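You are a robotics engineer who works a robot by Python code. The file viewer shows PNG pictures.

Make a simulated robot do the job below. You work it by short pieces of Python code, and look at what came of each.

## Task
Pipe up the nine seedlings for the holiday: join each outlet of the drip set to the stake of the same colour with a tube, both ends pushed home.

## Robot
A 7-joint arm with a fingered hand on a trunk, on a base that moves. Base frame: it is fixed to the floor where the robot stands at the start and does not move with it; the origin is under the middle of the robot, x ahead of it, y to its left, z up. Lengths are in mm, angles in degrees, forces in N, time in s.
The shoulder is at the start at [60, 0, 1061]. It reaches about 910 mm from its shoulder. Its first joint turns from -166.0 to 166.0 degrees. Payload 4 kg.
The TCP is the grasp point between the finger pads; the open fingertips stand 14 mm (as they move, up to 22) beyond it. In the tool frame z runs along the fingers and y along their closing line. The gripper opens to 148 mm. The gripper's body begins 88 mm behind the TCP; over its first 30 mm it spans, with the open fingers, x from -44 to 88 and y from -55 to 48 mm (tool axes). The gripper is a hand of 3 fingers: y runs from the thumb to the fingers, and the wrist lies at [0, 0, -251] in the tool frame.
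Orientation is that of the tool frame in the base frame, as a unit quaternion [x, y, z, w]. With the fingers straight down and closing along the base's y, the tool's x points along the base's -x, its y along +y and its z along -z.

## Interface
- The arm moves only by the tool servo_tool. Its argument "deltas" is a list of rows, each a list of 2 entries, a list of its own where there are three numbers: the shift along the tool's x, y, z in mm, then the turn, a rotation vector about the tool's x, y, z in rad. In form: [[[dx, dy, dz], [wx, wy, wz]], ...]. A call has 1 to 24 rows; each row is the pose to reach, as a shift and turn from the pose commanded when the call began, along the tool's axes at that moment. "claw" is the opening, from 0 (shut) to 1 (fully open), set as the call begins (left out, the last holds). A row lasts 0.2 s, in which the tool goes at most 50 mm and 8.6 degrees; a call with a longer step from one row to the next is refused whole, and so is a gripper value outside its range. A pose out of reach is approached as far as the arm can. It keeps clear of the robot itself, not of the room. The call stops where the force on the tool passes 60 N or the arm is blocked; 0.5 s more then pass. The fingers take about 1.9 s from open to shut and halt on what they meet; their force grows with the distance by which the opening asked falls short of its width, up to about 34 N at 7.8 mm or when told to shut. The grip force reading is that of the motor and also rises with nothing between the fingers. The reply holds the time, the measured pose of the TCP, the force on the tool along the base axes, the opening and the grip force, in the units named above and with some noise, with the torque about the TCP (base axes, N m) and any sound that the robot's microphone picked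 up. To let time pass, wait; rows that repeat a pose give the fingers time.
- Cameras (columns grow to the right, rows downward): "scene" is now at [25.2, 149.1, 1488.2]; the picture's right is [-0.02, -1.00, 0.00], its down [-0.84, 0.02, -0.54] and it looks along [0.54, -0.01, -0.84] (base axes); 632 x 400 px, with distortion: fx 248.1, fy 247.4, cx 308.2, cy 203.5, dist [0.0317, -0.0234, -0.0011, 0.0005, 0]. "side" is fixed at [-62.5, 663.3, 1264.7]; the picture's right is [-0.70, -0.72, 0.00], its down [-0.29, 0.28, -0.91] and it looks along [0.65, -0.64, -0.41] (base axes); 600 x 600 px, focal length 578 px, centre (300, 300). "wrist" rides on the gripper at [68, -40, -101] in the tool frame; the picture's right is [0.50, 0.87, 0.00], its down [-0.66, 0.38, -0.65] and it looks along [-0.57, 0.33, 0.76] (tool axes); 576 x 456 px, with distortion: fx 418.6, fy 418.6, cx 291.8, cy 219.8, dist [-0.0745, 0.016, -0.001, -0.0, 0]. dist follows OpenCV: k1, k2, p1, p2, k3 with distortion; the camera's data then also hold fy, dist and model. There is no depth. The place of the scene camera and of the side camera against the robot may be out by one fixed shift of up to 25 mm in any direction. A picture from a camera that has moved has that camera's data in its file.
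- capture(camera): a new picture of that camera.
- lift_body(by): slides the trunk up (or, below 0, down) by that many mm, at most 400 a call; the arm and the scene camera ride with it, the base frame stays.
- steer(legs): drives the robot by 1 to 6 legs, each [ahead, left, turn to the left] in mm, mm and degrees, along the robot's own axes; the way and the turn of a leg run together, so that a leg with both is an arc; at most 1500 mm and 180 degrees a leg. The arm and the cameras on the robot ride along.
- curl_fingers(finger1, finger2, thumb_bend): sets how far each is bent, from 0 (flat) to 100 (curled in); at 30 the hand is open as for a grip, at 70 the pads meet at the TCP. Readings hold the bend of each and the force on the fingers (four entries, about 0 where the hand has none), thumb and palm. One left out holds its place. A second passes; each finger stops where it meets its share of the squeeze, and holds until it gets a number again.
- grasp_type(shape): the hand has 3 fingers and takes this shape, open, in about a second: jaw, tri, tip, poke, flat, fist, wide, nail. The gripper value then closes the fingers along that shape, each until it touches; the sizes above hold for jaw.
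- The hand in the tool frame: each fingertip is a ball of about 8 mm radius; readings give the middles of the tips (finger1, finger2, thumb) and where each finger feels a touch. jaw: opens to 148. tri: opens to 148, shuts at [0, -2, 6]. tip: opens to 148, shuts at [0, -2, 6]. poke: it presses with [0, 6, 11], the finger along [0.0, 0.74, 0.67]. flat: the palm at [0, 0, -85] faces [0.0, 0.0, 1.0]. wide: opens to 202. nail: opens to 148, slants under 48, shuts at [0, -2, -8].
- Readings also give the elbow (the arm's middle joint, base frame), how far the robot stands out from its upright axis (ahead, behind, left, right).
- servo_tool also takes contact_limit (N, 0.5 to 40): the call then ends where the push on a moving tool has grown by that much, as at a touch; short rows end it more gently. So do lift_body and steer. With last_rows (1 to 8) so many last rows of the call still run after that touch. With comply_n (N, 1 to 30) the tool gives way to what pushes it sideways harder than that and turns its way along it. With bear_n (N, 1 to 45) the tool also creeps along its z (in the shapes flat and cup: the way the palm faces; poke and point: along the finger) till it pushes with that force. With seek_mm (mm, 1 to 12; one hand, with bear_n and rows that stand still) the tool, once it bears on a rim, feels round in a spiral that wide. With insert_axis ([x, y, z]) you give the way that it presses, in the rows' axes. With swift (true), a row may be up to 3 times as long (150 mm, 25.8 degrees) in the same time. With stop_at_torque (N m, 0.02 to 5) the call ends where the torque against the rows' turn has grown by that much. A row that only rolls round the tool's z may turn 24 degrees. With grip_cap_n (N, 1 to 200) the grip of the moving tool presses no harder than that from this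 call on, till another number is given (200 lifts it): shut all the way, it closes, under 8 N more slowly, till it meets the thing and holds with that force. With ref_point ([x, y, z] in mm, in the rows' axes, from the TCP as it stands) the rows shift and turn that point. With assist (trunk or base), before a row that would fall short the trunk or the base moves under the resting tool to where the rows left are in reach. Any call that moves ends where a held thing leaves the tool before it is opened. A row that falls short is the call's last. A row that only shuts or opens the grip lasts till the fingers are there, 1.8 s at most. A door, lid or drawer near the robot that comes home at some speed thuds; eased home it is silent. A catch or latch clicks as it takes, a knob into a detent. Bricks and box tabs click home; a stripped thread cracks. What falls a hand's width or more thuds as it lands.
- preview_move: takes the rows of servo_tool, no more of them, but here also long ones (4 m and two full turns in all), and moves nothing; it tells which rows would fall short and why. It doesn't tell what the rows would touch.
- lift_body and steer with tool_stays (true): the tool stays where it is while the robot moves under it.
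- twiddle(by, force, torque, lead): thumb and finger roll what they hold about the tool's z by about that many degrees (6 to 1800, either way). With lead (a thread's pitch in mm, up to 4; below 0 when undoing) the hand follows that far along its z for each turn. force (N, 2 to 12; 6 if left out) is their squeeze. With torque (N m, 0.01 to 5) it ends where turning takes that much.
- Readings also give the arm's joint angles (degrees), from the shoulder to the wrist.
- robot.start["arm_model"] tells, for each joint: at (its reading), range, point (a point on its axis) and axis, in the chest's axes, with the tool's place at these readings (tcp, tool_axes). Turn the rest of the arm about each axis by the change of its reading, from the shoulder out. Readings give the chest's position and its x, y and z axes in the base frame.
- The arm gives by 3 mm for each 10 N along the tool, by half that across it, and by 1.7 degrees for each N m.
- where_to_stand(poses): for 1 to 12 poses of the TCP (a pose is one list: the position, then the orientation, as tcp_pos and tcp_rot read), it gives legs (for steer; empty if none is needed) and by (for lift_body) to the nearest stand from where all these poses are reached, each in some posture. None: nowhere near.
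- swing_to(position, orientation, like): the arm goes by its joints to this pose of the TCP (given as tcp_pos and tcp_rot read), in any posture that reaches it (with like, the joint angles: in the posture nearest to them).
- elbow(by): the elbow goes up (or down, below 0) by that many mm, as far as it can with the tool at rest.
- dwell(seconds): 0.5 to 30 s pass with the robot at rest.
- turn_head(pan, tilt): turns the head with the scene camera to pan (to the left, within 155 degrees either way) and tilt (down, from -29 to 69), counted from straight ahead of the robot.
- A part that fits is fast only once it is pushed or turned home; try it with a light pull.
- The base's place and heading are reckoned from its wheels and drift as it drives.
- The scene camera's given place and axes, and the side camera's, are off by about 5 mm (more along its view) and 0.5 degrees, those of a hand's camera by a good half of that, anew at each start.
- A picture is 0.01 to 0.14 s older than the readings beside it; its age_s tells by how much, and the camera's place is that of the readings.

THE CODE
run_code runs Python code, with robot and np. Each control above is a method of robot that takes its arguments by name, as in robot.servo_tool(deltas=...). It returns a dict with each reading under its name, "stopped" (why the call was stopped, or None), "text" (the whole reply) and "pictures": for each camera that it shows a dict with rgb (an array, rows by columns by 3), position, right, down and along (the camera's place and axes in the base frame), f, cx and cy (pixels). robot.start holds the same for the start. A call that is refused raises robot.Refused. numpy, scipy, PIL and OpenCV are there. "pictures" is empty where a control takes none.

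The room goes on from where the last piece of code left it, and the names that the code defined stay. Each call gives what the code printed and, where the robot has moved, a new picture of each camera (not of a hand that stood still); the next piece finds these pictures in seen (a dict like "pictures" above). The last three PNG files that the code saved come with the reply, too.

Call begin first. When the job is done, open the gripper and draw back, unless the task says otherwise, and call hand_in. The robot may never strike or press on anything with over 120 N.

Request:
begin()

```text
The code runs in /workdir/runs/start0.
time_s: 0.0
tcp_pos: [280.8, -197.9, 999.2]
tcp_rot: [0.0, 1.0, -0.001, 0.001]
contact_force: [-1.0, -0.5, 0.0]
moment: [0.0, -0.01, 0.01]
gripper_width: 147.6
gripper_force: 0.1
shape: jaw
bend: [30.0, 30.0, 30.0]
finger forces: [0.1, 0.0, 0.0, 0.1, 0.0, 0.0]
fingertips: [[70.6, 40.7, 5.8], [-71.4, 40.7, 4.9], [0.3, -82.2, 6.1]]
joint angles: [8.9, -5.8, -31.1, 128.6, -3.6, 56.4, -127.9]
elbow: [54.9, -19.4, 1398.6]
trunk travel left (down, up): [-496.0, 94.0]
robot x, y, heading: [3.0, -1.3, 0.1]
stands out: [364.0, 285.0, 329.0, 289.0]
chest position: [0.2, -1.0, 1061.9]
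chest axes: [[1.0, 0.0, 0.0], [0.0, 1.0, 0.0], [0.0, 0.0, 1.0]]
head pan, tilt: [-1.2, 57.2]
at 0 s; pictures: scene, wrist, side
```

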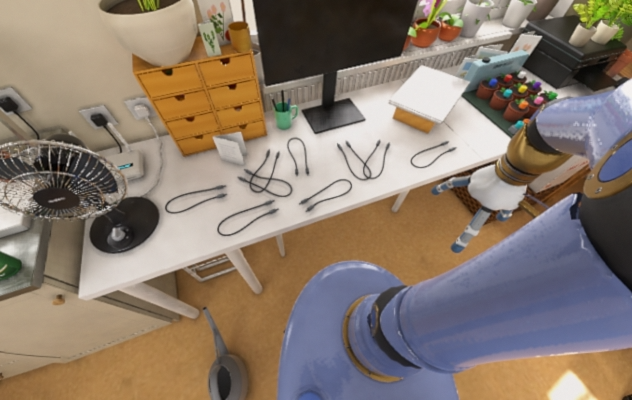

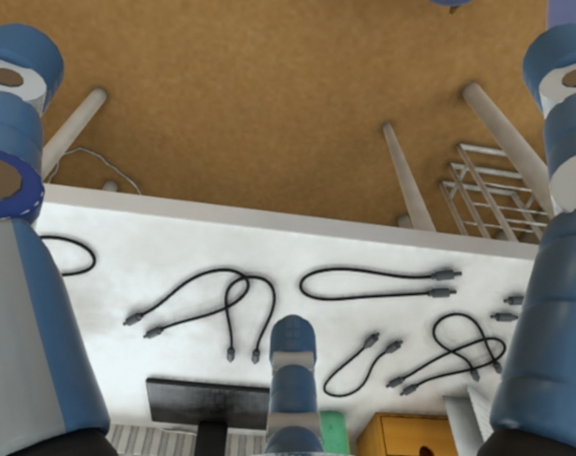

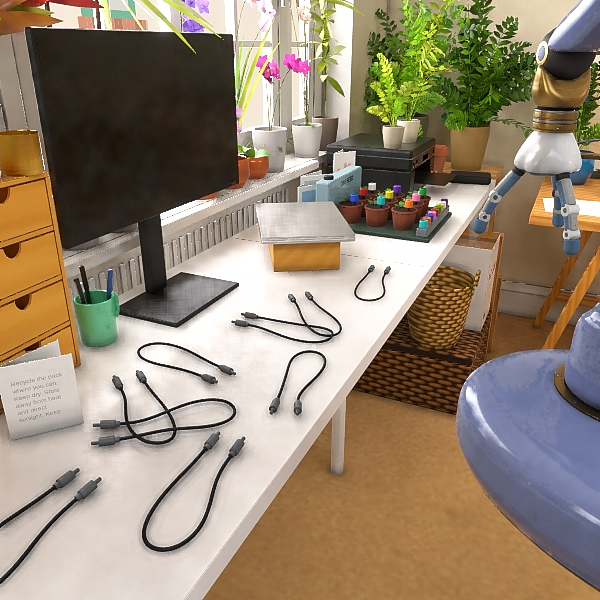

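```python
import numpy as np, cv2, json, os, time
from PIL import Image
print(robot.start.keys())
for k,v in robot.start.items():
    if k not in ('pictures',):
        print(k, v)
for n,p in robot.start['pictures'].items():
    print(n,{k:(v if k!='rgb' else v.shape) for k,v in p.items()})
p=robot.start['pictures']['side']['rgb']
Image.fromarray(p[140:290,280:480]).resize((1200,900),Image.LANCZOS).save('a.png')
p=robot.start['pictures']['scene']['rgb']
Image.fromarray(p[20:170,420:620]).resize((1200,900),Image.LANCZOS).save('b.png')
print([m for m in dir(robot) if not m.startswith('_')])
print(os.getcwd())
```

```text
dict_keys(['stopped', 'text', 'time_s', 'tcp_pos', 'tcp_rot', 'contact_force', 'moment', 'gripper_width', 'gripper_force', 'shape', 'bend', 'finger forces', 'fingertips', 'joint angles', 'elbow', 'trunk travel left (down, up)', 'robot x, y, heading', 'stands out', 'chest position', 'chest axes', 'head pan, tilt', 'pictures', 'arm_model'])
stopped None
text time_s: 0.0
tcp_pos: [280.8, -197.9, 999.2]
tcp_rot: [0.0, 1.0, -0.001, 0.001]
contact_force: [-1.0, -0.5, 0.0]
moment: [0.0, -0.01, 0.01]
gripper_width: 147.6
gripper_force: 0.1
shape: jaw
bend: [30.0, 30.0, 30.0]
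finger forces: [0.1, 0.0, 0.0, 0.1, 0.0, 0.0]
fingertips: [[70.6, 40.7, 5.8], [-71.4, 40.7, 4.9], [0.3, -82.2, 6.1]]
joint angles: [8.9, -5.8, -31.1, 128.6, -3.6, 56.4, -127.9]
elbow: [54.9, -19.4, 1398.6]
trunk travel left (down, up): [-496.0, 94.0]
robot x, y, heading: [3.0, -1.3, 0.1]
stands out: [364.0, 285.0, 329.0, 289.0]
chest position: [0.2, -1.0, 1061.9]
chest axes: [[1.0, 0.0, 0.0], [0.0, 1.0, 0.0], [0.0, 0.0, 1.0]]
head pan, tilt: [-1.2, 57.2]
time_s 0.0
tcp_pos [280.8, -197.9, 999.2]
tcp_rot [0.0, 1.0, -0.001, 0.001]
contact_force [-1.0, -0.5, 0.0]
moment [0.0, -0.01, 0.01]
gripper_width 147.6
gripper_force 0.1
shape jaw
bend [30.0, 30.0, 30.0]
finger forces [0.1, 0.0, 0.0, 0.1, 0.0, 0.0]
fingertips [[70.6, 40.7, 5.8], [-71.4, 40.7, 4.9], [0.3, -82.2, 6.1]]
joint angles [8.9, -5.8, -31.1, 128.6, -3.6, 56.4, -127.9]
elbow [54.9, -19.4, 1398.6]
trunk travel left (down, up) [-496.0, 94.0]
robot x, y, heading [3.0, -1.3, 0.1]
stands out [364.0, 285.0, 329.0, 289.0]
chest position [0.2, -1.0, 1061.9]
chest axes [[1.0, 0.0, 0.0], [0.0, 1.0, 0.0], [0.0, 0.0, 1.0]]
head pan, tilt [-1.2, 57.2]
arm_model {'at': [8.88, -5.76, -31.09, 128.6, -3.57, 56.39, -127.86], 'range': [[-164.0, 164.0], [-84.0, 118.0], [-147.0, 147.0], [2.0, 147.0], [-164.0, 164.0], [-115.0, 115.0], [-172.0, 172.0]], 'point': [[60.0, 0.0, -161.7], [60.0, 0.0, 0.2], [50.0, 1.5, 100.7], [54.5, -18.3, 338.2], [137.1, -85.3, 311.3], [281.7, -197.7, 189.6], [281.7, -197.7, 119.6]], 'axis': [[0.0, 0.0, -1.0], [0.1543, 0.988, 0.0], [-0.0991, 0.0154, 0.995], [0.6397, 0.7669, 0.0518], [0.6575, -0.5111, -0.5536], [0.6136, 0.7896, -0.0001], [-0.0001, 0.0, -1.0]], 'slides': [False, False, False, False, False, False, False], 'tcp': [281.6, -197.7, -61.1], 'tool_axes': [[-1.0, 0.0, 0.0001], [0.0, 1.0, 0.0], [-0.0001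, 0.0, -1.0]]}
scene {'position': array([  25.2,  149.1, 1488.2]), 'right': array([-0.0213, -0.9998,  0.    ]), 'down': array([-0.8402,  0.0178, -0.5419]), 'along': array([ 0.5418, -0.0115, -0.8404]), 'f': 248.1, 'cx': 308.2, 'cy': 203.5, 'fy': 247.4, 'dist': array([ 0.0317, -0.0234, -0.0011,  0.0005,  0.    ]), 'model': 'radial', 'age_s': 0.038, 'rgb': (400, 632, 3)}
wrist {'position': array([ 213.8, -236.7, 1100.7]), 'right': array([-4.992e-01,  8.665e-01, -8.000e-04]), 'down': array([0.6552, 0.3781, 0.654 ]), 'along': array([ 0.567 ,  0.326 , -0.7564]), 'f': 418.6, 'cx': 291.8, 'cy': 219.8, 'fy': 418.6, 'dist': array([-0.0745,  0.016 , -0.001 , -0.    ,  0.    ]), 'model': 'radial', 'age_s': 0.021, 'rgb': (456, 576, 3)}
side {'position': array([ -62.5,  663.3, 1264.7]), 'right': array([-0.698 , -0.7161,  0.    ]), 'down': array([-0.291 ,  0.2837, -0.9137]), 'along': array([ 0.6543, -0.6378, -0.4064]), 'f': 577.5, 'cx': 300.0, 'cy': 300.0, 'age_s': 0.082, 'rgb': (600, 600, 3)}
['Refused', 'start']
/workdir/runs/start0
at 0 s; pictures: a.png, b.png
```

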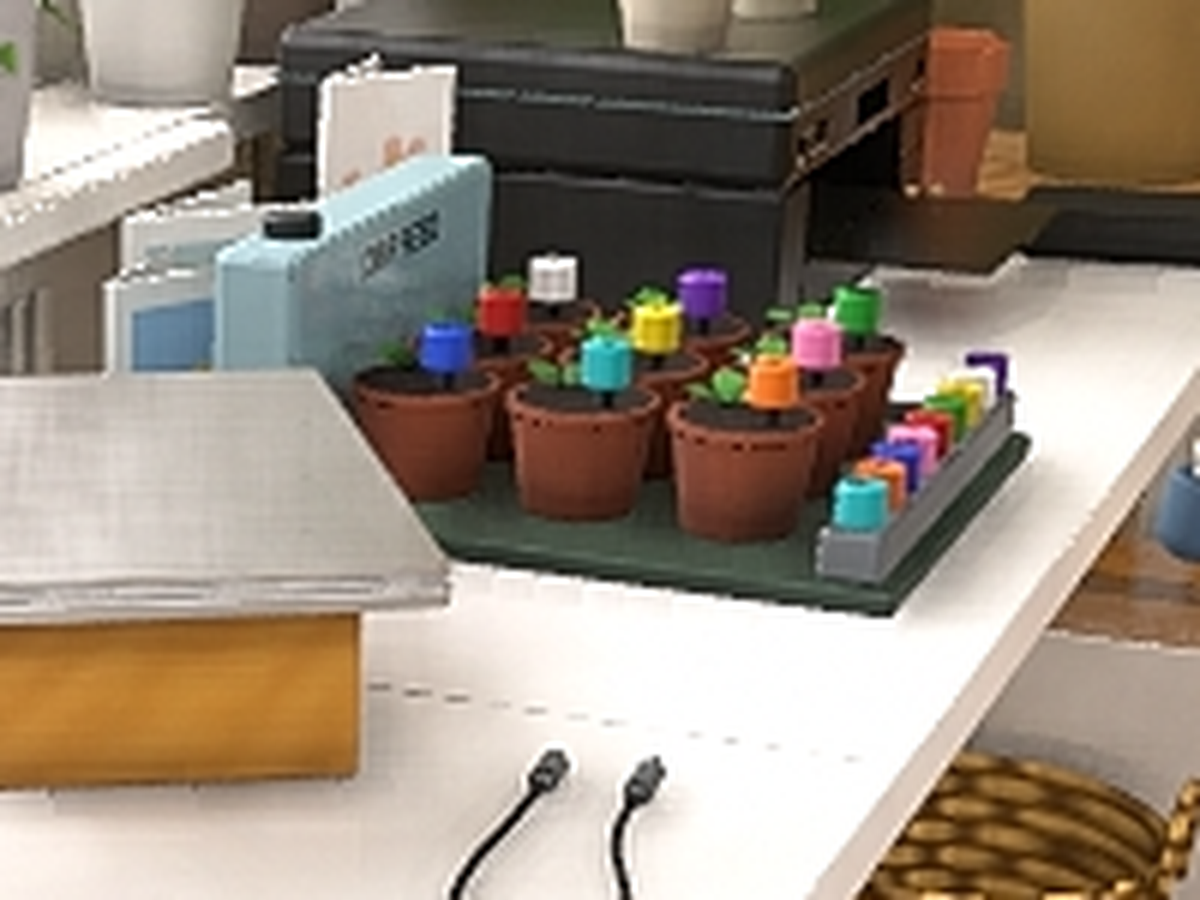

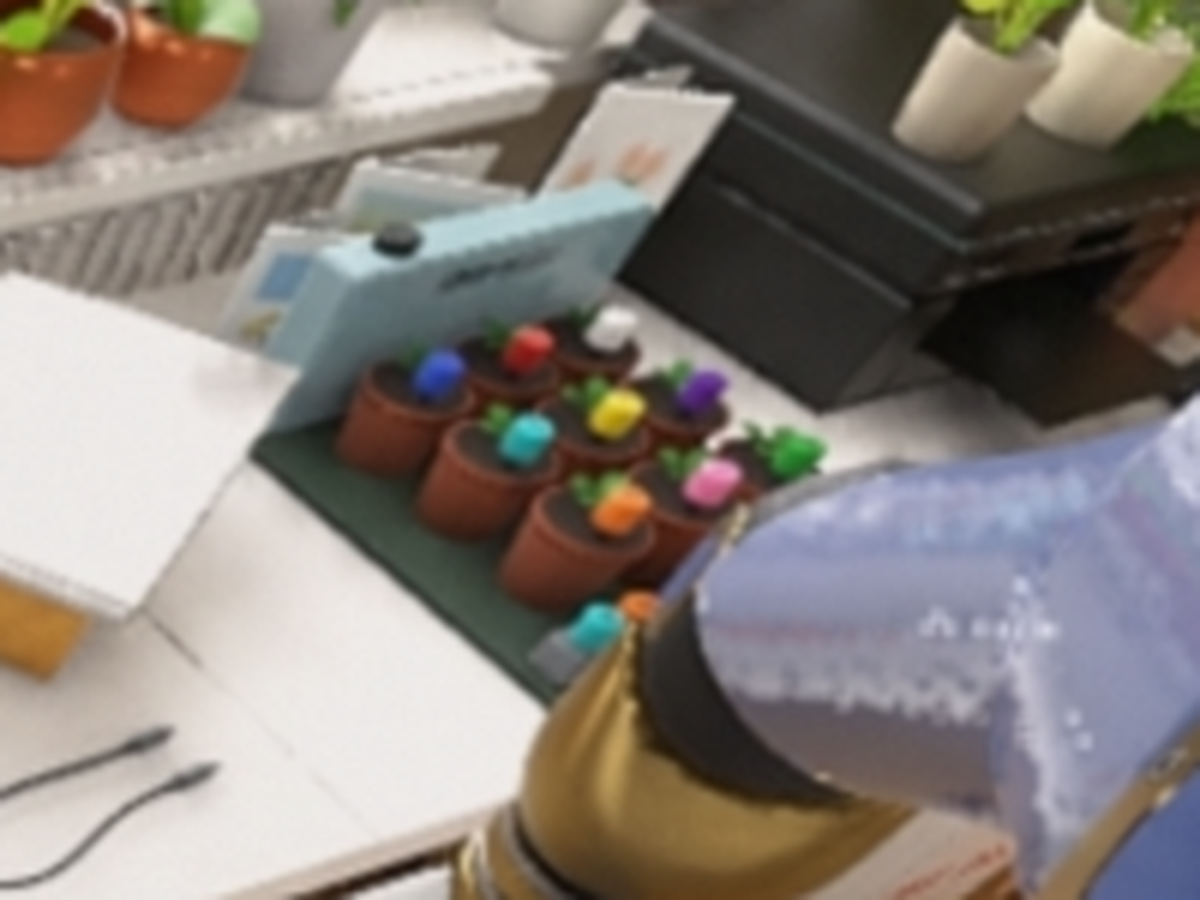

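```python
from scipy.spatial.transform import Rotation as Rot
from scipy.optimize import least_squares
np.set_printoptions(precision=2,suppress=True,linewidth=150)
def Kd(p):
    K=np.array([[p['f'],0,p['cx']],[0,p.get('fy',p['f']),p['cy']],[0,0,1.]])
    d=np.array(p.get('dist',np.zeros(5)),float)
    return K,d
def camR(p):
    R=np.stack([p['right'],p['down'],p['along']],1)
    U,_,Vt=np.linalg.svd(R); return U@Vt
def ray(p,uv):
    K,d=Kd(p)
    x=cv2.undistortPointsIter(np.array(uv,float).reshape(-1,1,2),K,d,None,None,(cv2.TERM_CRITERIA_COUNT|cv2.TERM_CRITERIA_EPS,50,1e-9)).reshape(-1,2)
    v=np.c_[x,np.ones(len(x))]@camR(p).T
    v/=np.linalg.norm(v,axis=1,keepdims=True)
    return v if np.ndim(uv)>1 else v[0]
def proj(p,X):
    K,d=Kd(p); X=np.array(X,float); one=X.ndim==1
    Xc=(X.reshape(-1,3)-p['position'])@camR(p)
    uv,_=cv2.projectPoints(Xc,np.zeros(3),np.zeros(3),K,d); uv=uv.reshape(-1,2)
    return uv[0] if one else uv
def onz(p,uv,z):
    v=ray(p,uv); o=np.array(p['position'])
    t=(z-o[2])/v[...,2]
    return o+v*np.asarray(t)[...,None]
def tri(obs):
    A=np.zeros((3,3));b=np.zeros(3)
    for p,uv in obs:
        v=ray(p,uv);M=np.eye(3)-np.outer(v,v);A+=M;b+=M@p['position']
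    X=np.linalg.solve(A,b)
    return X,[np.round(proj(p,X)-uv,1) for p,uv in obs]
S0=robot.start['pictures']
sc,sd,wr=S0['scene'],S0['side'],S0['wrist']
def fa(x,y): return (280+x/6-0.5,140+y/6-0.5)
def fb(x,y): return (420+x/6-0.5,20+y/6-0.5)
for n,a,b in [('blue',(447,348),(438,374)),('white',(553,278),(611,328)),('orange',(773,381),(622,511)),('green',(857,308),(797,453)),('o_cyan',(860,503),(595,627)),('plug',(548,772),(150,740)),('plug2',(645,781),(195,775))]:
    print(n,tri([(sd,fa(*a)),(sc,fb(*b))]))
print(tri([(sd,(274,406)),(sc,(305,201)),(wr,(445,276))]))
print(tri([(sd,(298,407)),(sc,(310,208)),(wr,(440,293))]))
print(tri([(sd,(240,323)),(sc,(377,144)),(wr,(154,332))]))
```

```text
blue (array([1120.94, -733.49,  812.1 ]), [array([0.4, 0.3]), array([-0.1, -0.3])])
white (array([1185.29, -902.36,  811.77]), [array([0.6, 0.5]), array([-0.2, -0.6])])
orange (array([ 950.32, -793.19,  813.76]), [array([1. , 0.7]), array([-0.3, -0.8])])
green (array([1017.28, -962.17,  813.06]), [array([0.6, 0.5]), array([-0.2, -0.5])])
o_cyan (array([ 877.04, -769.34,  770.27]), [array([0.8, 0.5]), array([-0.2, -0.6])])
plug (array([ 813.87, -450.42,  729.06]), [array([0.6, 0.5]), array([-0.2, -0.4])])
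plug2 (array([ 776.73, -469.73,  730.26]), [array([0.5, 0.3]), array([-0.1, -0.3])])
(array([501.98, 156.22, 737.75]), [array([6.3, 4.4]), array([-1.6,  4.2]), array([-9.2, 16.8])])
(array([481.2 , 137.78, 752.41]), [array([-0. , -3.7]), array([-1.3, -0.1]), array([-0.9, -4.7])])
(array([ 926.22, -147.64,  642.79]), [array([15.4, -2.4]), array([-11.3,  -3.4]), array([-9.4, -5.9])])
at 0 s; pictures: none, as the robot has not moved
```

```python
def ortho(p,z,xr,yr,res=1.0,grid=100):
    # image up = +x, image left = +y
    xs=np.arange(xr[1],xr[0],-res); ys=np.arange(yr[1],yr[0],-res)
    X,Y=np.meshgrid(xs,ys,indexing='ij')
    P=np.stack([X,Y,np.full_like(X,z)],-1).reshape(-1,3)
    Xc=(P-p['position'])@camR(p)
    K,d=Kd(p)
    x=Xc[:,0]/Xc[:,2];y=Xc[:,1]/Xc[:,2];r2=x*x+y*y
    k=1+d[0]*r2+d[1]*r2*r2
    xd=x*k+2*d[2]*x*y+d[3]*(r2+2*x*x); yd=y*k+d[2]*(r2+2*y*y)+2*d[3]*x*y
    u=K[0,0]*xd+K[0,2];v=K[1,1]*yd+K[1,2]
    bad=(Xc[:,2]<=0)|(r2>2.6);u[bad]=-10
    im=cv2.remap(p['rgb'],u.reshape(X.shape).astype('f4'),v.reshape(X.shape).astype('f4'),cv2.INTER_CUBIC)
    if grid:
        for gx in np.arange(np.ceil(xr[0]/grid)*grid,xr[1],grid):
            r=int((xr[1]-gx)/res); cv2.line(im,(0,r),(12,r),(255,0,0),1); cv2.putText(im,str(int(gx)),(14,r+4),0,0.4,(255,0,0),1)
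            for gy in np.arange(np.ceil(yr[0]/grid)*grid,yr[1],grid):
                c=int((yr[1]-gy)/res); cv2.drawMarker(im,(c,r),(255,0,0),cv2.MARKER_CROSS,5)
        for gy in np.arange(np.ceil(yr[0]/grid)*grid,yr[1],grid):
            c=int((yr[1]-gy)/res); cv2.putText(im,str(int(gy)),(c-14,12),0,0.4,(255,0,0),1)
    return im
def save(im,n): Image.fromarray(im).save(n)
save(ortho(sc,725,(100,1400),(-1200,900),1.5),'a.png')
save(ortho(sd,725,(100,1400),(-1200,900),1.5),'b.png')
```

```text
at 0 s; pictures: a.png, b.png
```

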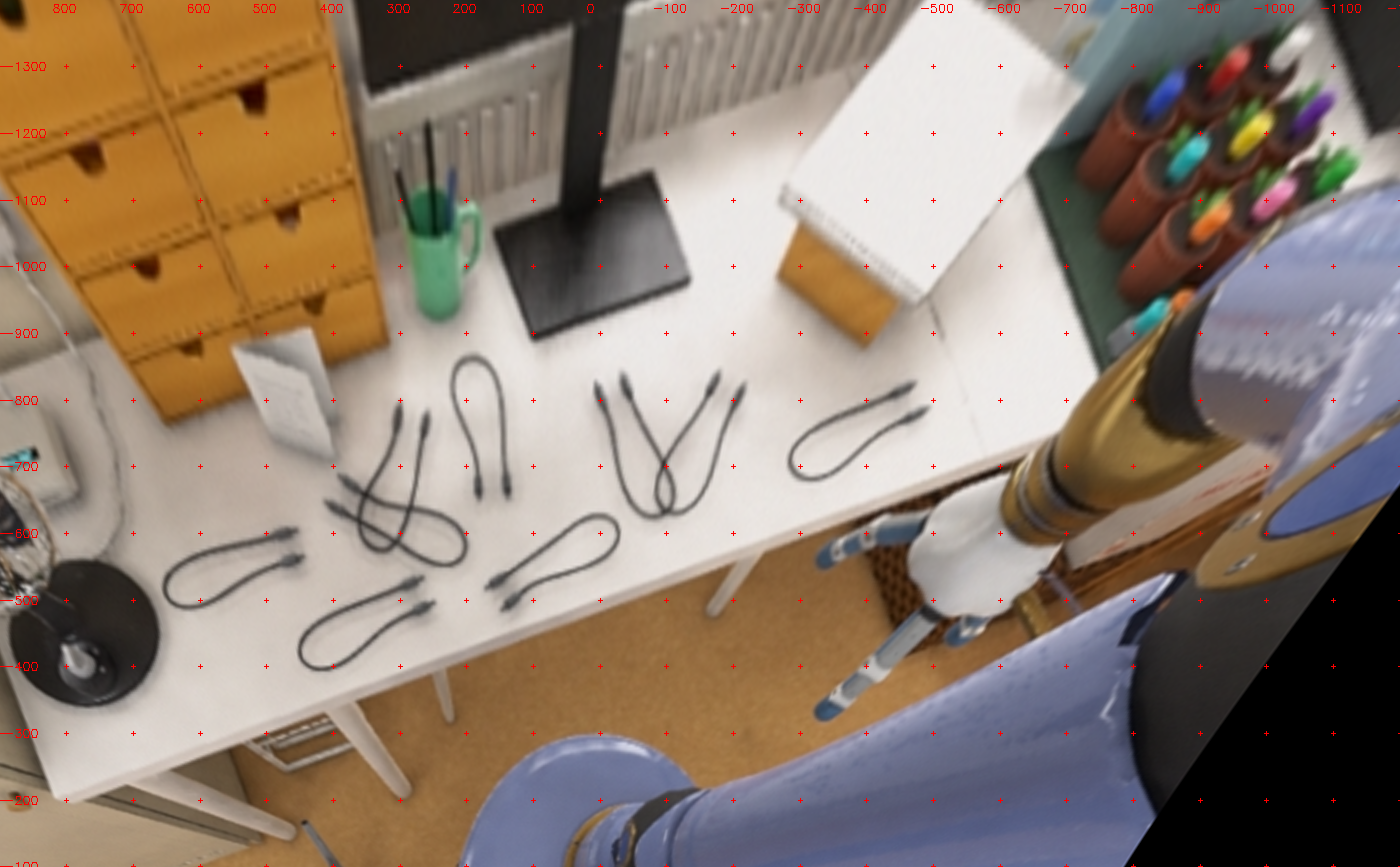

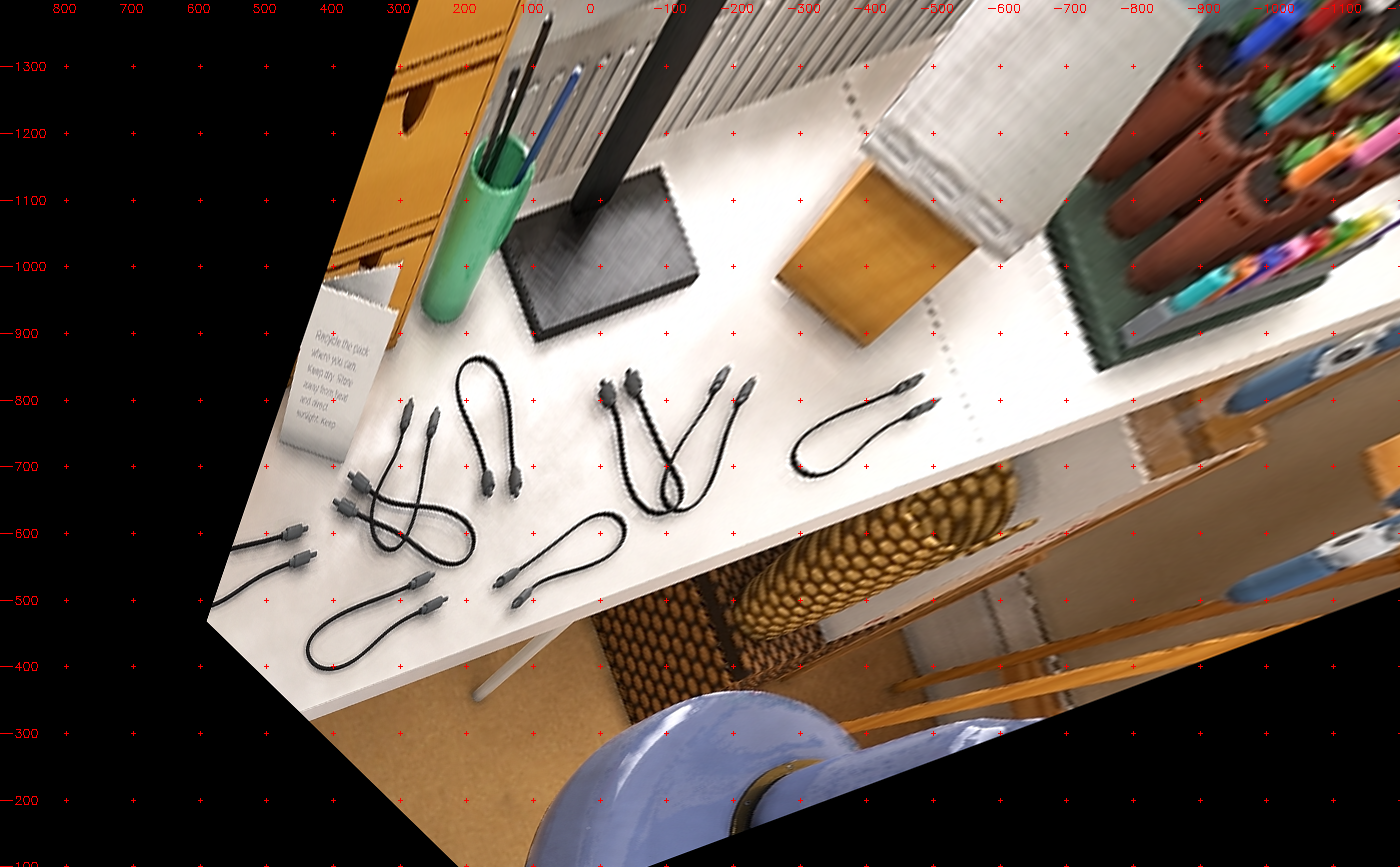

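```python
views=[]
for pan,tilt in [(-60,50),(-120,50),(60,50),(130,50)]:
    r=robot.turn_head(pan=pan,tilt=tilt)
    print(r['text'][:80], r['pictures'].keys())
    c=r['pictures'].get('scene') or robot.capture(camera='scene')['pictures']['scene']
    views.append(c)
save(np.vstack([np.hstack([views[0]['rgb'],views[1]['rgb']]),np.hstack([views[2]['rgb'],views[3]['rgb']])]),'a.png')
r=robot.turn_head(pan=-30,tilt=50)
print(r['text'])
```

```text
time_s: 1.7
tcp_pos: [280.8, -197.9, 999.2]
tcp_rot: [0.0, 1.0, -0.001, 0.001]
c dict_keys([])
time_s: 3.4
tcp_pos: [280.8, -197.9, 999.2]
tcp_rot: [0.0, 1.0, -0.001, 0.001]
c dict_keys([])
time_s: 6.5
tcp_pos: [280.8, -197.9, 999.2]
tcp_rot: [0.0, 1.0, -0.001, 0.001]
c dict_keys([])
time_s: 8.3
tcp_pos: [280.8, -197.9, 999.2]
tcp_rot: [0.0, 1.0, -0.001, 0.001]
c dict_keys([])
time_s: 11.1
tcp_pos: [280.8, -197.9, 999.2]
tcp_rot: [0.0, 1.0, -0.001, 0.001]
contact_force: [0.6, -0.2, -0.3]
moment: [-0.01, -0.01, 0.02]
gripper_width: 147.6
gripper_force: 0.0
shape: jaw
bend: [30.0, 30.0, 30.0]
finger forces: [0.1, 0.0, 0.0, 0.1, 0.0, 0.1]
fingertips: [[70.6, 40.7, 5.8], [-71.4, 40.7, 4.9], [0.3, -82.2, 6.1]]
joint angles: [8.9, -5.8, -31.1, 128.6, -3.6, 56.4, -127.9]
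elbow: [54.9, -19.4, 1398.6]
trunk travel left (down, up): [-496.0, 94.0]
robot x, y, heading: [3.0, -1.3, 0.1]
stands out: [364.0, 285.0, 302.0, 289.0]
chest position: [0.2, -1.0, 1061.9]
chest axes: [[1.0, 0.0, 0.0], [0.0, 1.0, 0.0], [0.0, 0.0, 1.0]]
head pan, tilt: [-30.0, 49.9]
at 11 s; pictures: scene, wrist, side, a.png
```

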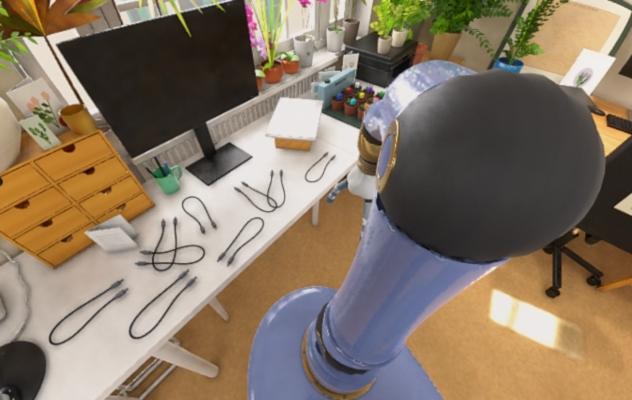

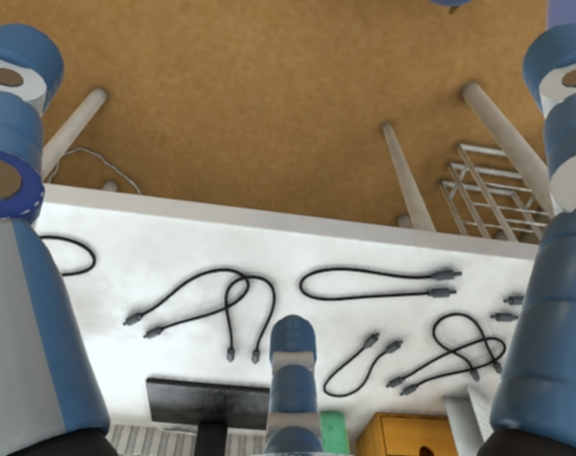

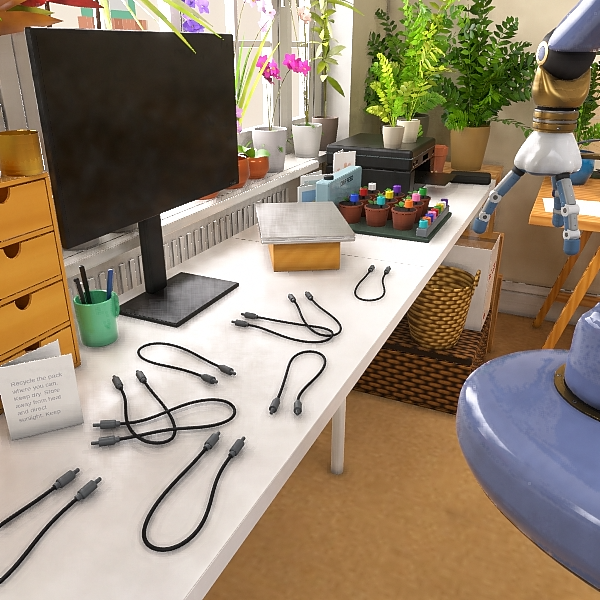

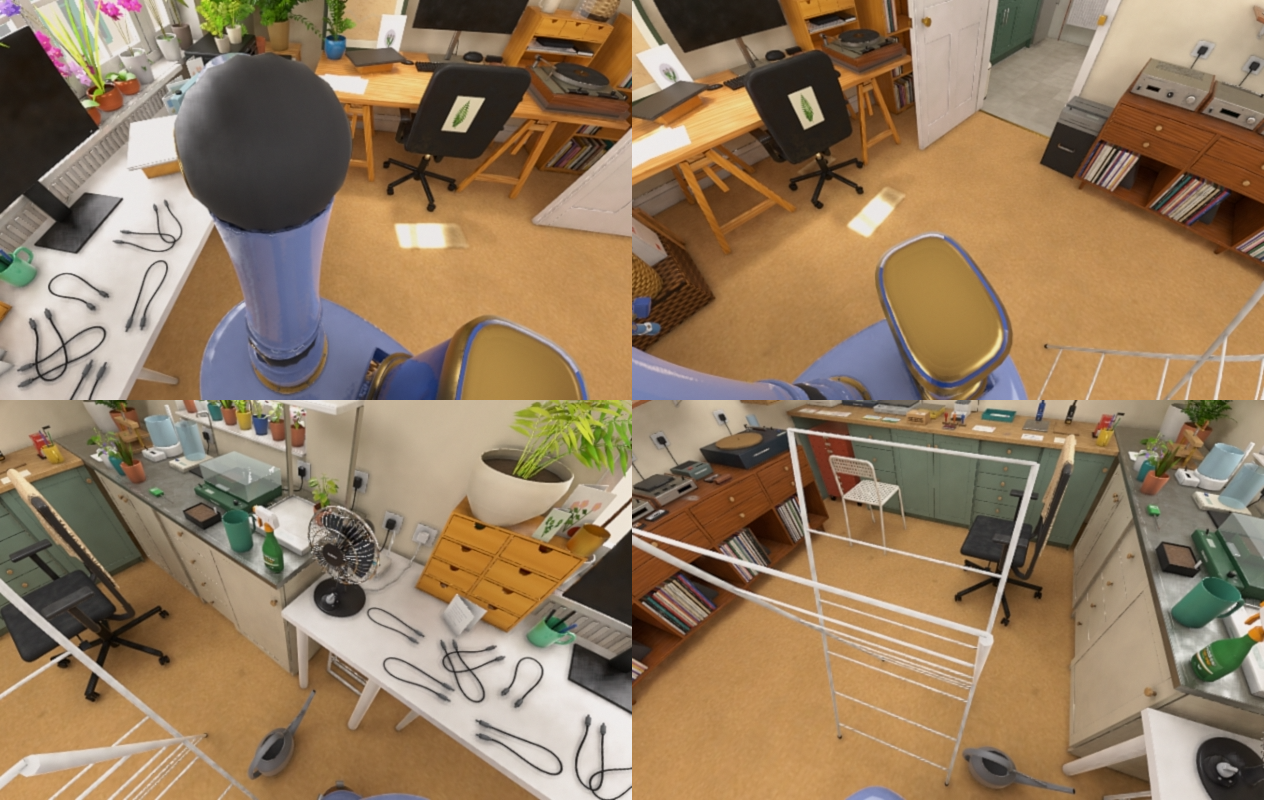

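```python
ims=[ortho(v,0,(-1500,1500),(-2200,1200),5,grid=500) for v in views+[sc,sd]]
save(np.vstack([np.hstack(ims[0:2]),np.hstack(ims[2:4])]),'a.png')
save(np.hstack(ims[4:6]),'b.png')
```

```text
code3:14: RuntimeWarning: overflow encountered in cast
  im=cv2.remap(p['rgb'],u.reshape(X.shape).astype('f4'),v.reshape(X.shape).astype('f4'),cv2.INTER_CUBIC)
at 11 s; pictures: a.png, b.png
```

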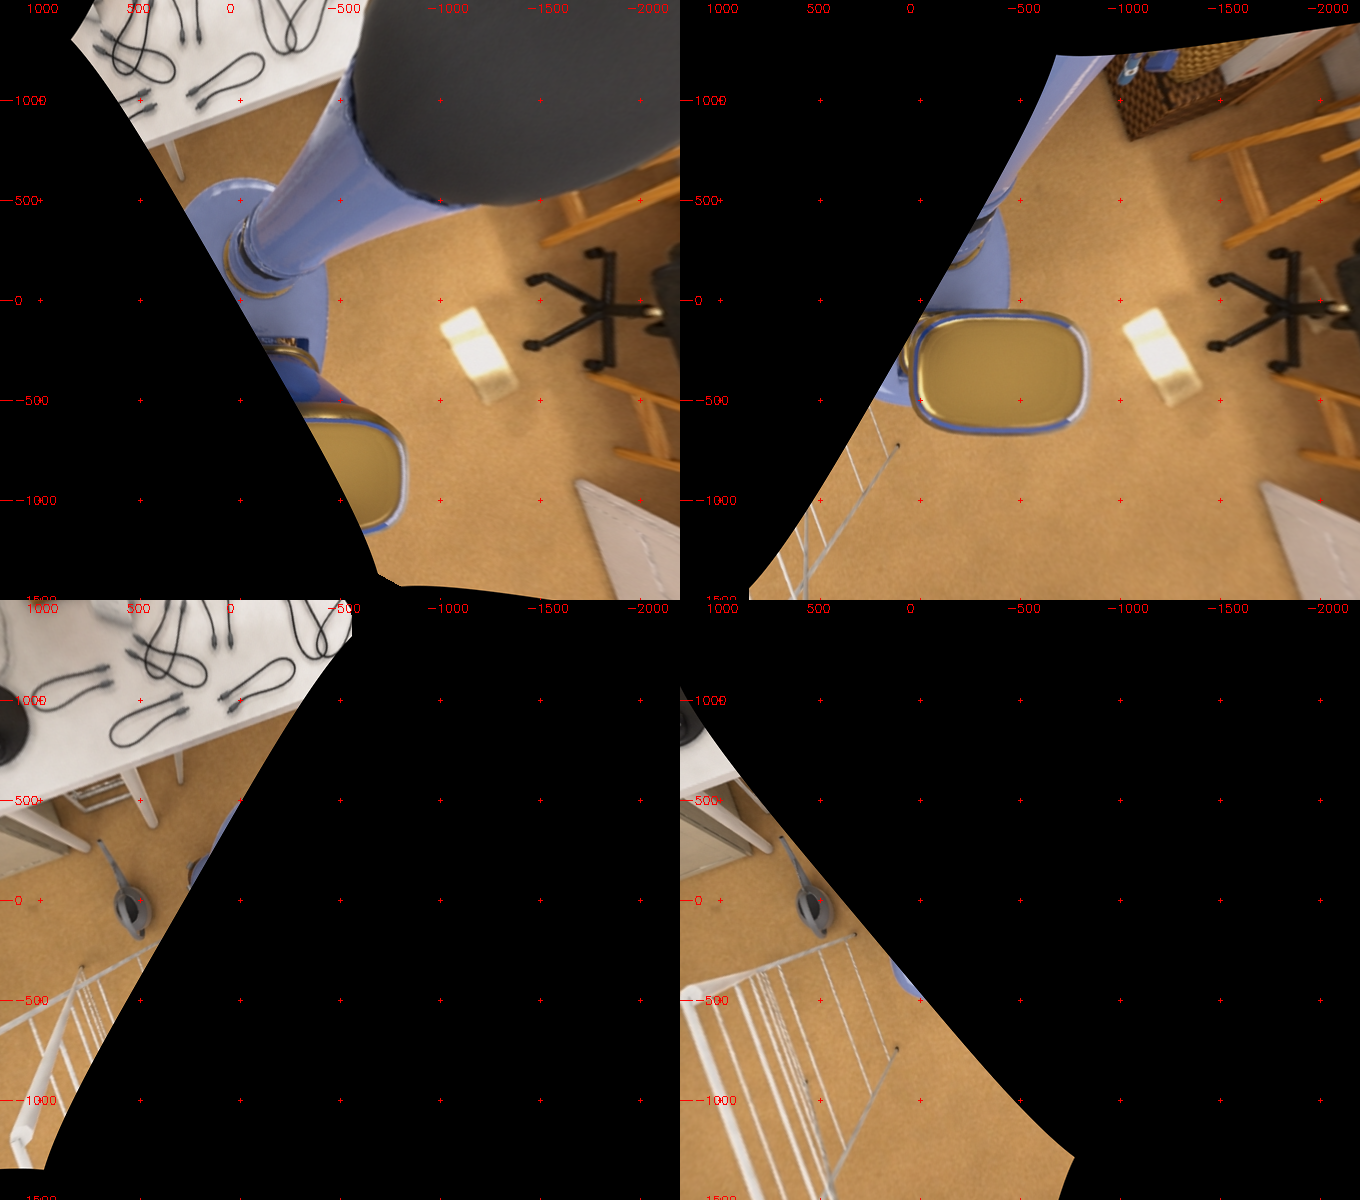

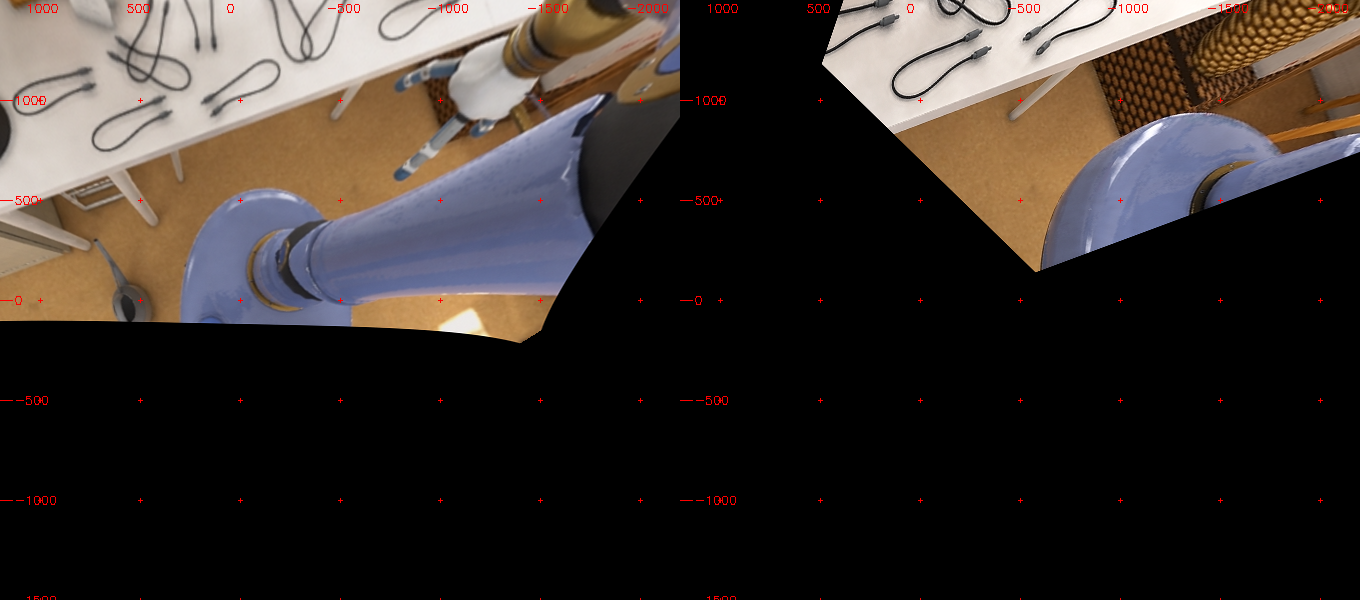

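```python
last={'r':robot.start}
LOG=[]
def upd(r):
    if 'tcp_pos' in r: last['r']=r
    return r
def pose(r=None):
    r=r or last['r']; return np.array(r['tcp_pos'],float),Rot.from_quat(r['tcp_rot'])
def brief(r=None):
    r=r or last['r']
    print('t',r['time_s'],'pos',r['tcp_pos'],'rot',r['tcp_rot'],'F',r['contact_force'],'w',r['gripper_width'],'gf',r['gripper_force'],'stop',r['stopped'])
def cap(c='wrist'):
    r=robot.capture(camera=c); upd(r); p=r['pictures'][c]; p['state']={k:v for k,v in r.items() if k not in('pictures','text')}; return p
r=robot.capture(camera='wrist'); print(r['text'])
ims=[]
for sh in ['jaw','tri','tip','nail']:
    r=upd(robot.grasp_type(shape=sh)); print(sh,r['fingertips'],r['bend'])
    for c in [0.3,0.15,0.0]:
        r=upd(robot.servo_tool(deltas=[[[0,0,0],[0,0,0]]],claw=c)); print('  ',c,r['gripper_width'],r['fingertips'],r['bend'],r['gripper_force'],list(r['pictures'].keys()))
        if c==0.15: ims.append(cap()['rgb'])
save(np.vstack([np.hstack(ims[0:2]),np.hstack(ims[2:4])]),'a.png')
print(r['text'])
```

```text
taken
jaw [[70.6, 40.7, 5.8], [-71.4, 40.7, 4.9], [0.3, -82.2, 6.1]] [30.0, 30.0, 30.0]
   0.3 44.8 [[26.0, 14.8, 6.3], [-26.6, 14.4, 6.4], [-0.1, -30.9, 6.3]] [58.0, 58.0, 58.0] 0.1 []
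   0.15 20.9 [[11.2, 5.9, 3.4], [-10.7, 5.4, 3.1], [-0.4, -14.4, 3.9]] [69.0, 69.0, 65.0] 0.2 []
   0.0 0.0 [[4.7, 2.6, 7.3], [-5.0, 3.1, 6.3], [-0.6, -5.3, 5.0]] [71.0, 71.0, 70.0] 34.6 []
tri [[66.2, 38.5, 7.8], [-65.1, 38.1, 7.7], [-0.7, -76.5, 7.6]] [33.0, 33.0, 33.0]
   0.3 43.7 [[22.9, 14.4, 5.8], [-22.5, 13.8, 5.0], [-0.1, -28.6, 5.0]] [60.0, 60.0, 58.0] 0.0 []
   0.15 21.5 [[16.5, 9.3, 6.2], [-16.2, 8.9, 6.3], [0.0, -18.7, 5.5]] [64.0, 64.0, 64.0] 0.1 []
   0.0 0.0 [[5.0, 3.4, 5.5], [-3.8, 3.1, 6.1], [-0.1, -5.9, 5.4]] [71.0, 71.0, 70.0] 33.9 []
tip [[66.8, 38.3, 9.3], [-66.5, 38.3, 8.1], [0.2, -77.6, 6.9]] [33.0, 33.0, 33.0]
   0.3 42.6 [[22.9, 14.2, 6.1], [-23.0, 14.4, 6.4], [0.0, -31.9, 5.8]] [60.0, 60.0, 58.0] 0.1 []
   0.15 22.7 [[13.2, 9.0, 4.4], [-14.0, 7.8, 4.0], [-0.3, -17.8, 5.5]] [67.0, 67.0, 64.0] 0.0 []
   0.0 0.0 [[4.7, 2.3, 6.3], [-4.8, 2.6, 5.7], [0.3, -6.7, 4.1]] [71.0, 71.0, 70.0] 34.5 []
nail [[64.8, 37.8, 8.8], [-65.6, 38.8, 8.1], [-0.3, -79.3, 7.8]] [33.0, 33.0, 32.0]
   0.3 41.7 [[25.9, 14.5, -8.0], [-26.0, 15.0, -8.6], [0.7, -30.9, -7.2]] [62.0, 62.0, 51.0] 0.0 []
   0.15 22.5 [[15.9, 8.9, -9.0], [-15.7, 9.0, -9.0], [0.6, -19.2, -8.4]] [70.0, 70.0, 57.0] 0.0 []
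   0.0 0.0 [[6.3, 2.9, -6.9], [-6.7, 3.4, -7.1], [-0.1, -5.4, -8.6]] [74.0, 74.0, 64.0] 33.6 []
time_s: 36.1
tcp_pos: [280.8, -197.9, 999.2]
tcp_rot: [0.0, 1.0, -0.001, 0.001]
contact_force: [0.2, -0.5, 0.1]
mean force: [0.16, 0.2, -0.15]
moment: [-0.02, 0.01, 0.0]
gripper_width: 0.0
gripper_force: 33.6
shape: nail
bend: [74.0, 74.0, 64.0]
finger forces: [0.1, 0.0, 0.0, 0.0, 0.0, 0.0]
fingertips: [[6.3, 2.9, -6.9], [-6.7, 3.4, -7.1], [-0.1, -5.4, -8.6]]
joint angles: [8.9, -5.8, -31.1, 128.6, -3.6, 56.4, -127.9]
elbow: [54.9, -19.4, 1398.6]
joints allow a turn about the tool's z of: [300.0, -40.0]
trunk travel left (down, up): [-496.0, 94.0]
robot x, y, heading: [3.0, -1.3, 0.1]
stands out: [340.0, 285.0, 302.0, 261.0]
chest position: [0.2, -1.0, 1061.9]
chest axes: [[1.0, 0.0, 0.0], [0.0, 1.0, 0.0], [0.0, 0.0, 1.0]]
head pan, tilt: [-30.0, 49.9]
at 36 s; pictures: scene, wrist, side, a.png
```

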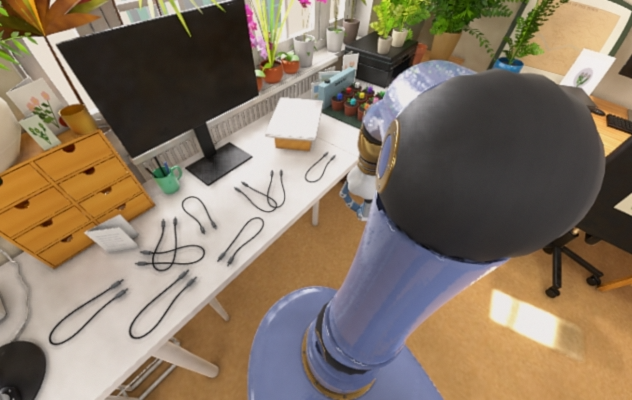

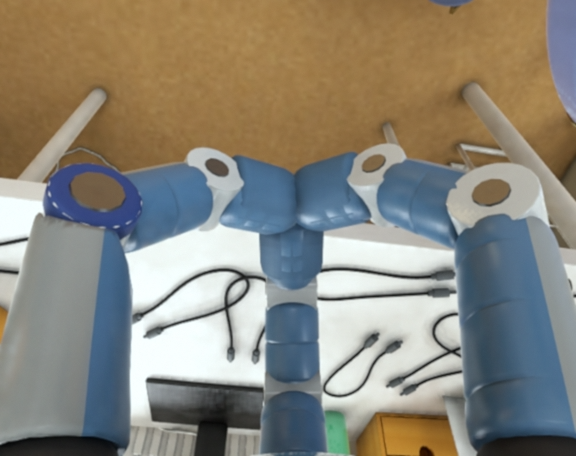

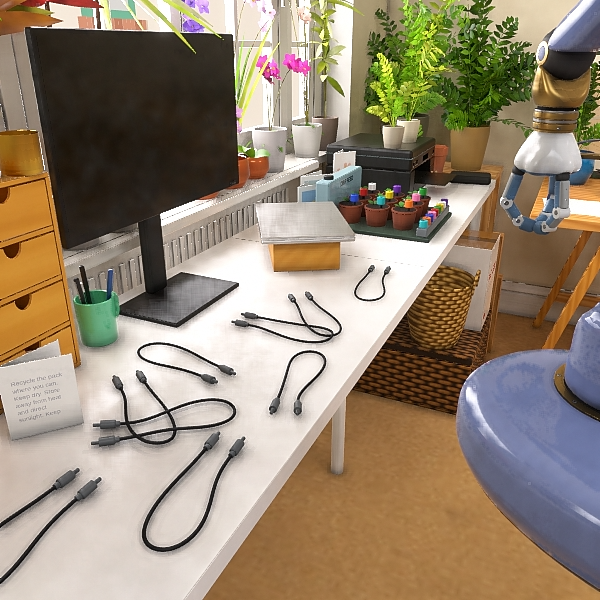

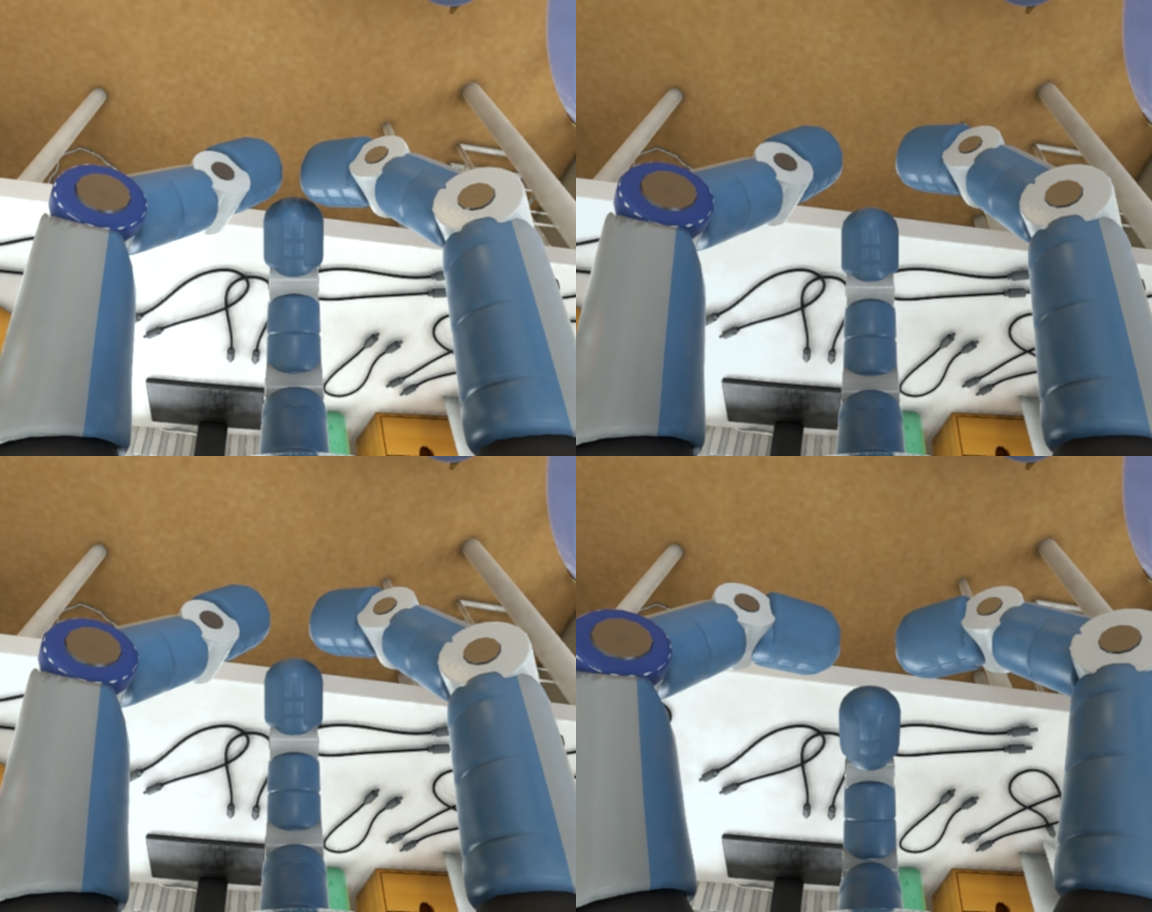

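```python
AM=robot.start['arm_model']
q0=np.array(AM['at']);PT=np.array(AM['point']);AX=np.array(AM['axis']);AX/=np.linalg.norm(AX,axis=1,keepdims=True)
QR=np.array(AM['range']);T0=np.array(AM['tcp']);R0=Rot.from_matrix(np.array(AM['tool_axes']).T).as_matrix()
def rodr(a,t):
    K=np.array([[0,-a[2],a[1]],[a[2],0,-a[0]],[-a[1],a[0],0]]);return np.eye(3)+np.sin(t)*K+(1-np.cos(t))*K@K
def fk(q,full=False):
    R=np.eye(3);t=np.zeros(3);pts=[];axs=[]
    for i in range(7):
        pts.append(R@PT[i]+t);axs.append(R@AX[i])
        Ri=rodr(AX[i],np.radians(q[i]-q0[i]));ti=PT[i]-Ri@PT[i]
        t=R@ti+t;R=R@Ri
    if full: return R@T0+t,R@R0,np.array(pts),np.array(axs)
    return R@T0+t,R@R0
def chest(r=None):
    r=r or last['r']; h=np.radians(r['robot x, y, heading'][2])
    return np.array(r['chest position']),Rot.from_euler('z',h).as_matrix()
def rows_to(P,R,step=40,astep=7.5,P0=None,Rs=None,minrows=1):
    if P0 is None: P0,Rs=pose()
    d=Rs.inv().apply(np.array(P)-P0);w=(Rs.inv()*R).as_rotvec()
    n=int(max(minrows,np.ceil(np.linalg.norm(d)/step),np.ceil(np.degrees(np.linalg.norm(w))/astep)))
    return [[(d*k/n).tolist(),(w*k/n).tolist()] for k in range(1,n+1)]
def move(P,R=None,step=40,astep=7.5,hold=0,**kw):
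    if R is None: R=pose()[1]
    while True:
        rows=rows_to(P,R,step,astep)
        if len(rows)+hold<=24:
            r=upd(robot.servo_tool(deltas=rows+[rows[-1]]*hold,**kw)); break
        r=upd(robot.servo_tool(deltas=rows[:min(24,len(rows)-1)],**kw))
        if r['stopped']: break
    p,q=pose(); e=np.linalg.norm(p-P); ea=np.degrees((q.inv()*R).magnitude())
    if r['stopped'] or e>3 or ea>2: print('  move: stopped',r['stopped'],'err',round(e,1),round(ea,1))
    return r
def Rxz(x,z):
    z=np.array(z,float);z/=np.linalg.norm(z);x=np.array(x,float);x=x-z*(x@z);x/=np.linalg.norm(x)
    return Rot.from_matrix(np.stack([x,np.cross(z,x),z],1))
CAMP=np.array([68,-40,-101.])
p0_,R0_=pose(robot.start)
CAMR=R0_.inv().as_matrix()@camR(wr); CAMP=R0_.inv().apply(wr['position']-p0_); print(CAMP,CAMR)
def look_pose(target,dist,along,down):
    a=np.array(along,float);a/=np.linalg.norm(a);d=np.array(down,float);d-=a*(d@a);d/=np.linalg.norm(d)
    Rc=np.stack([np.cross(d,a),d,a],1);Rt=Rc@CAMR.T
    return np.array(target)-a*dist-Rt@CAMP,Rot.from_matrix(Rt)
upd(robot.grasp_type(shape='jaw'))
print(robot.preview_move(deltas=rows_to([480,100,850],pose()[1])[-1:])['text'])
r=move([460,100,900]);brief()
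r=move([490,105,800]);brief()
```

```text
[  66.8   -39.   -101.56] [[ 0.5  -0.66 -0.57]
 [ 0.87  0.38  0.33]
 [-0.   -0.65  0.76]]
every row is in reach
fingertips at the last pose, as now bent (base frame): [[410.0, 141.0, 845.0], [550.0, 141.0, 845.0], [481.0, 19.0, 845.0]]
t 39.9 pos [462.1, 101.5, 901.2] rot [0.0, 1.0, -0.001, 0.0] F [0.7, 0.0, -0.1] w 146.9 gf 0.1 stop None
t 40.9 pos [490.8, 105.5, 798.0] rot [0.0, 1.0, 0.0, 0.0] F [-0.5, -0.5, -0.8] w 146.9 gf 0.0 stop None
at 41 s; pictures: scene, wrist, side
```

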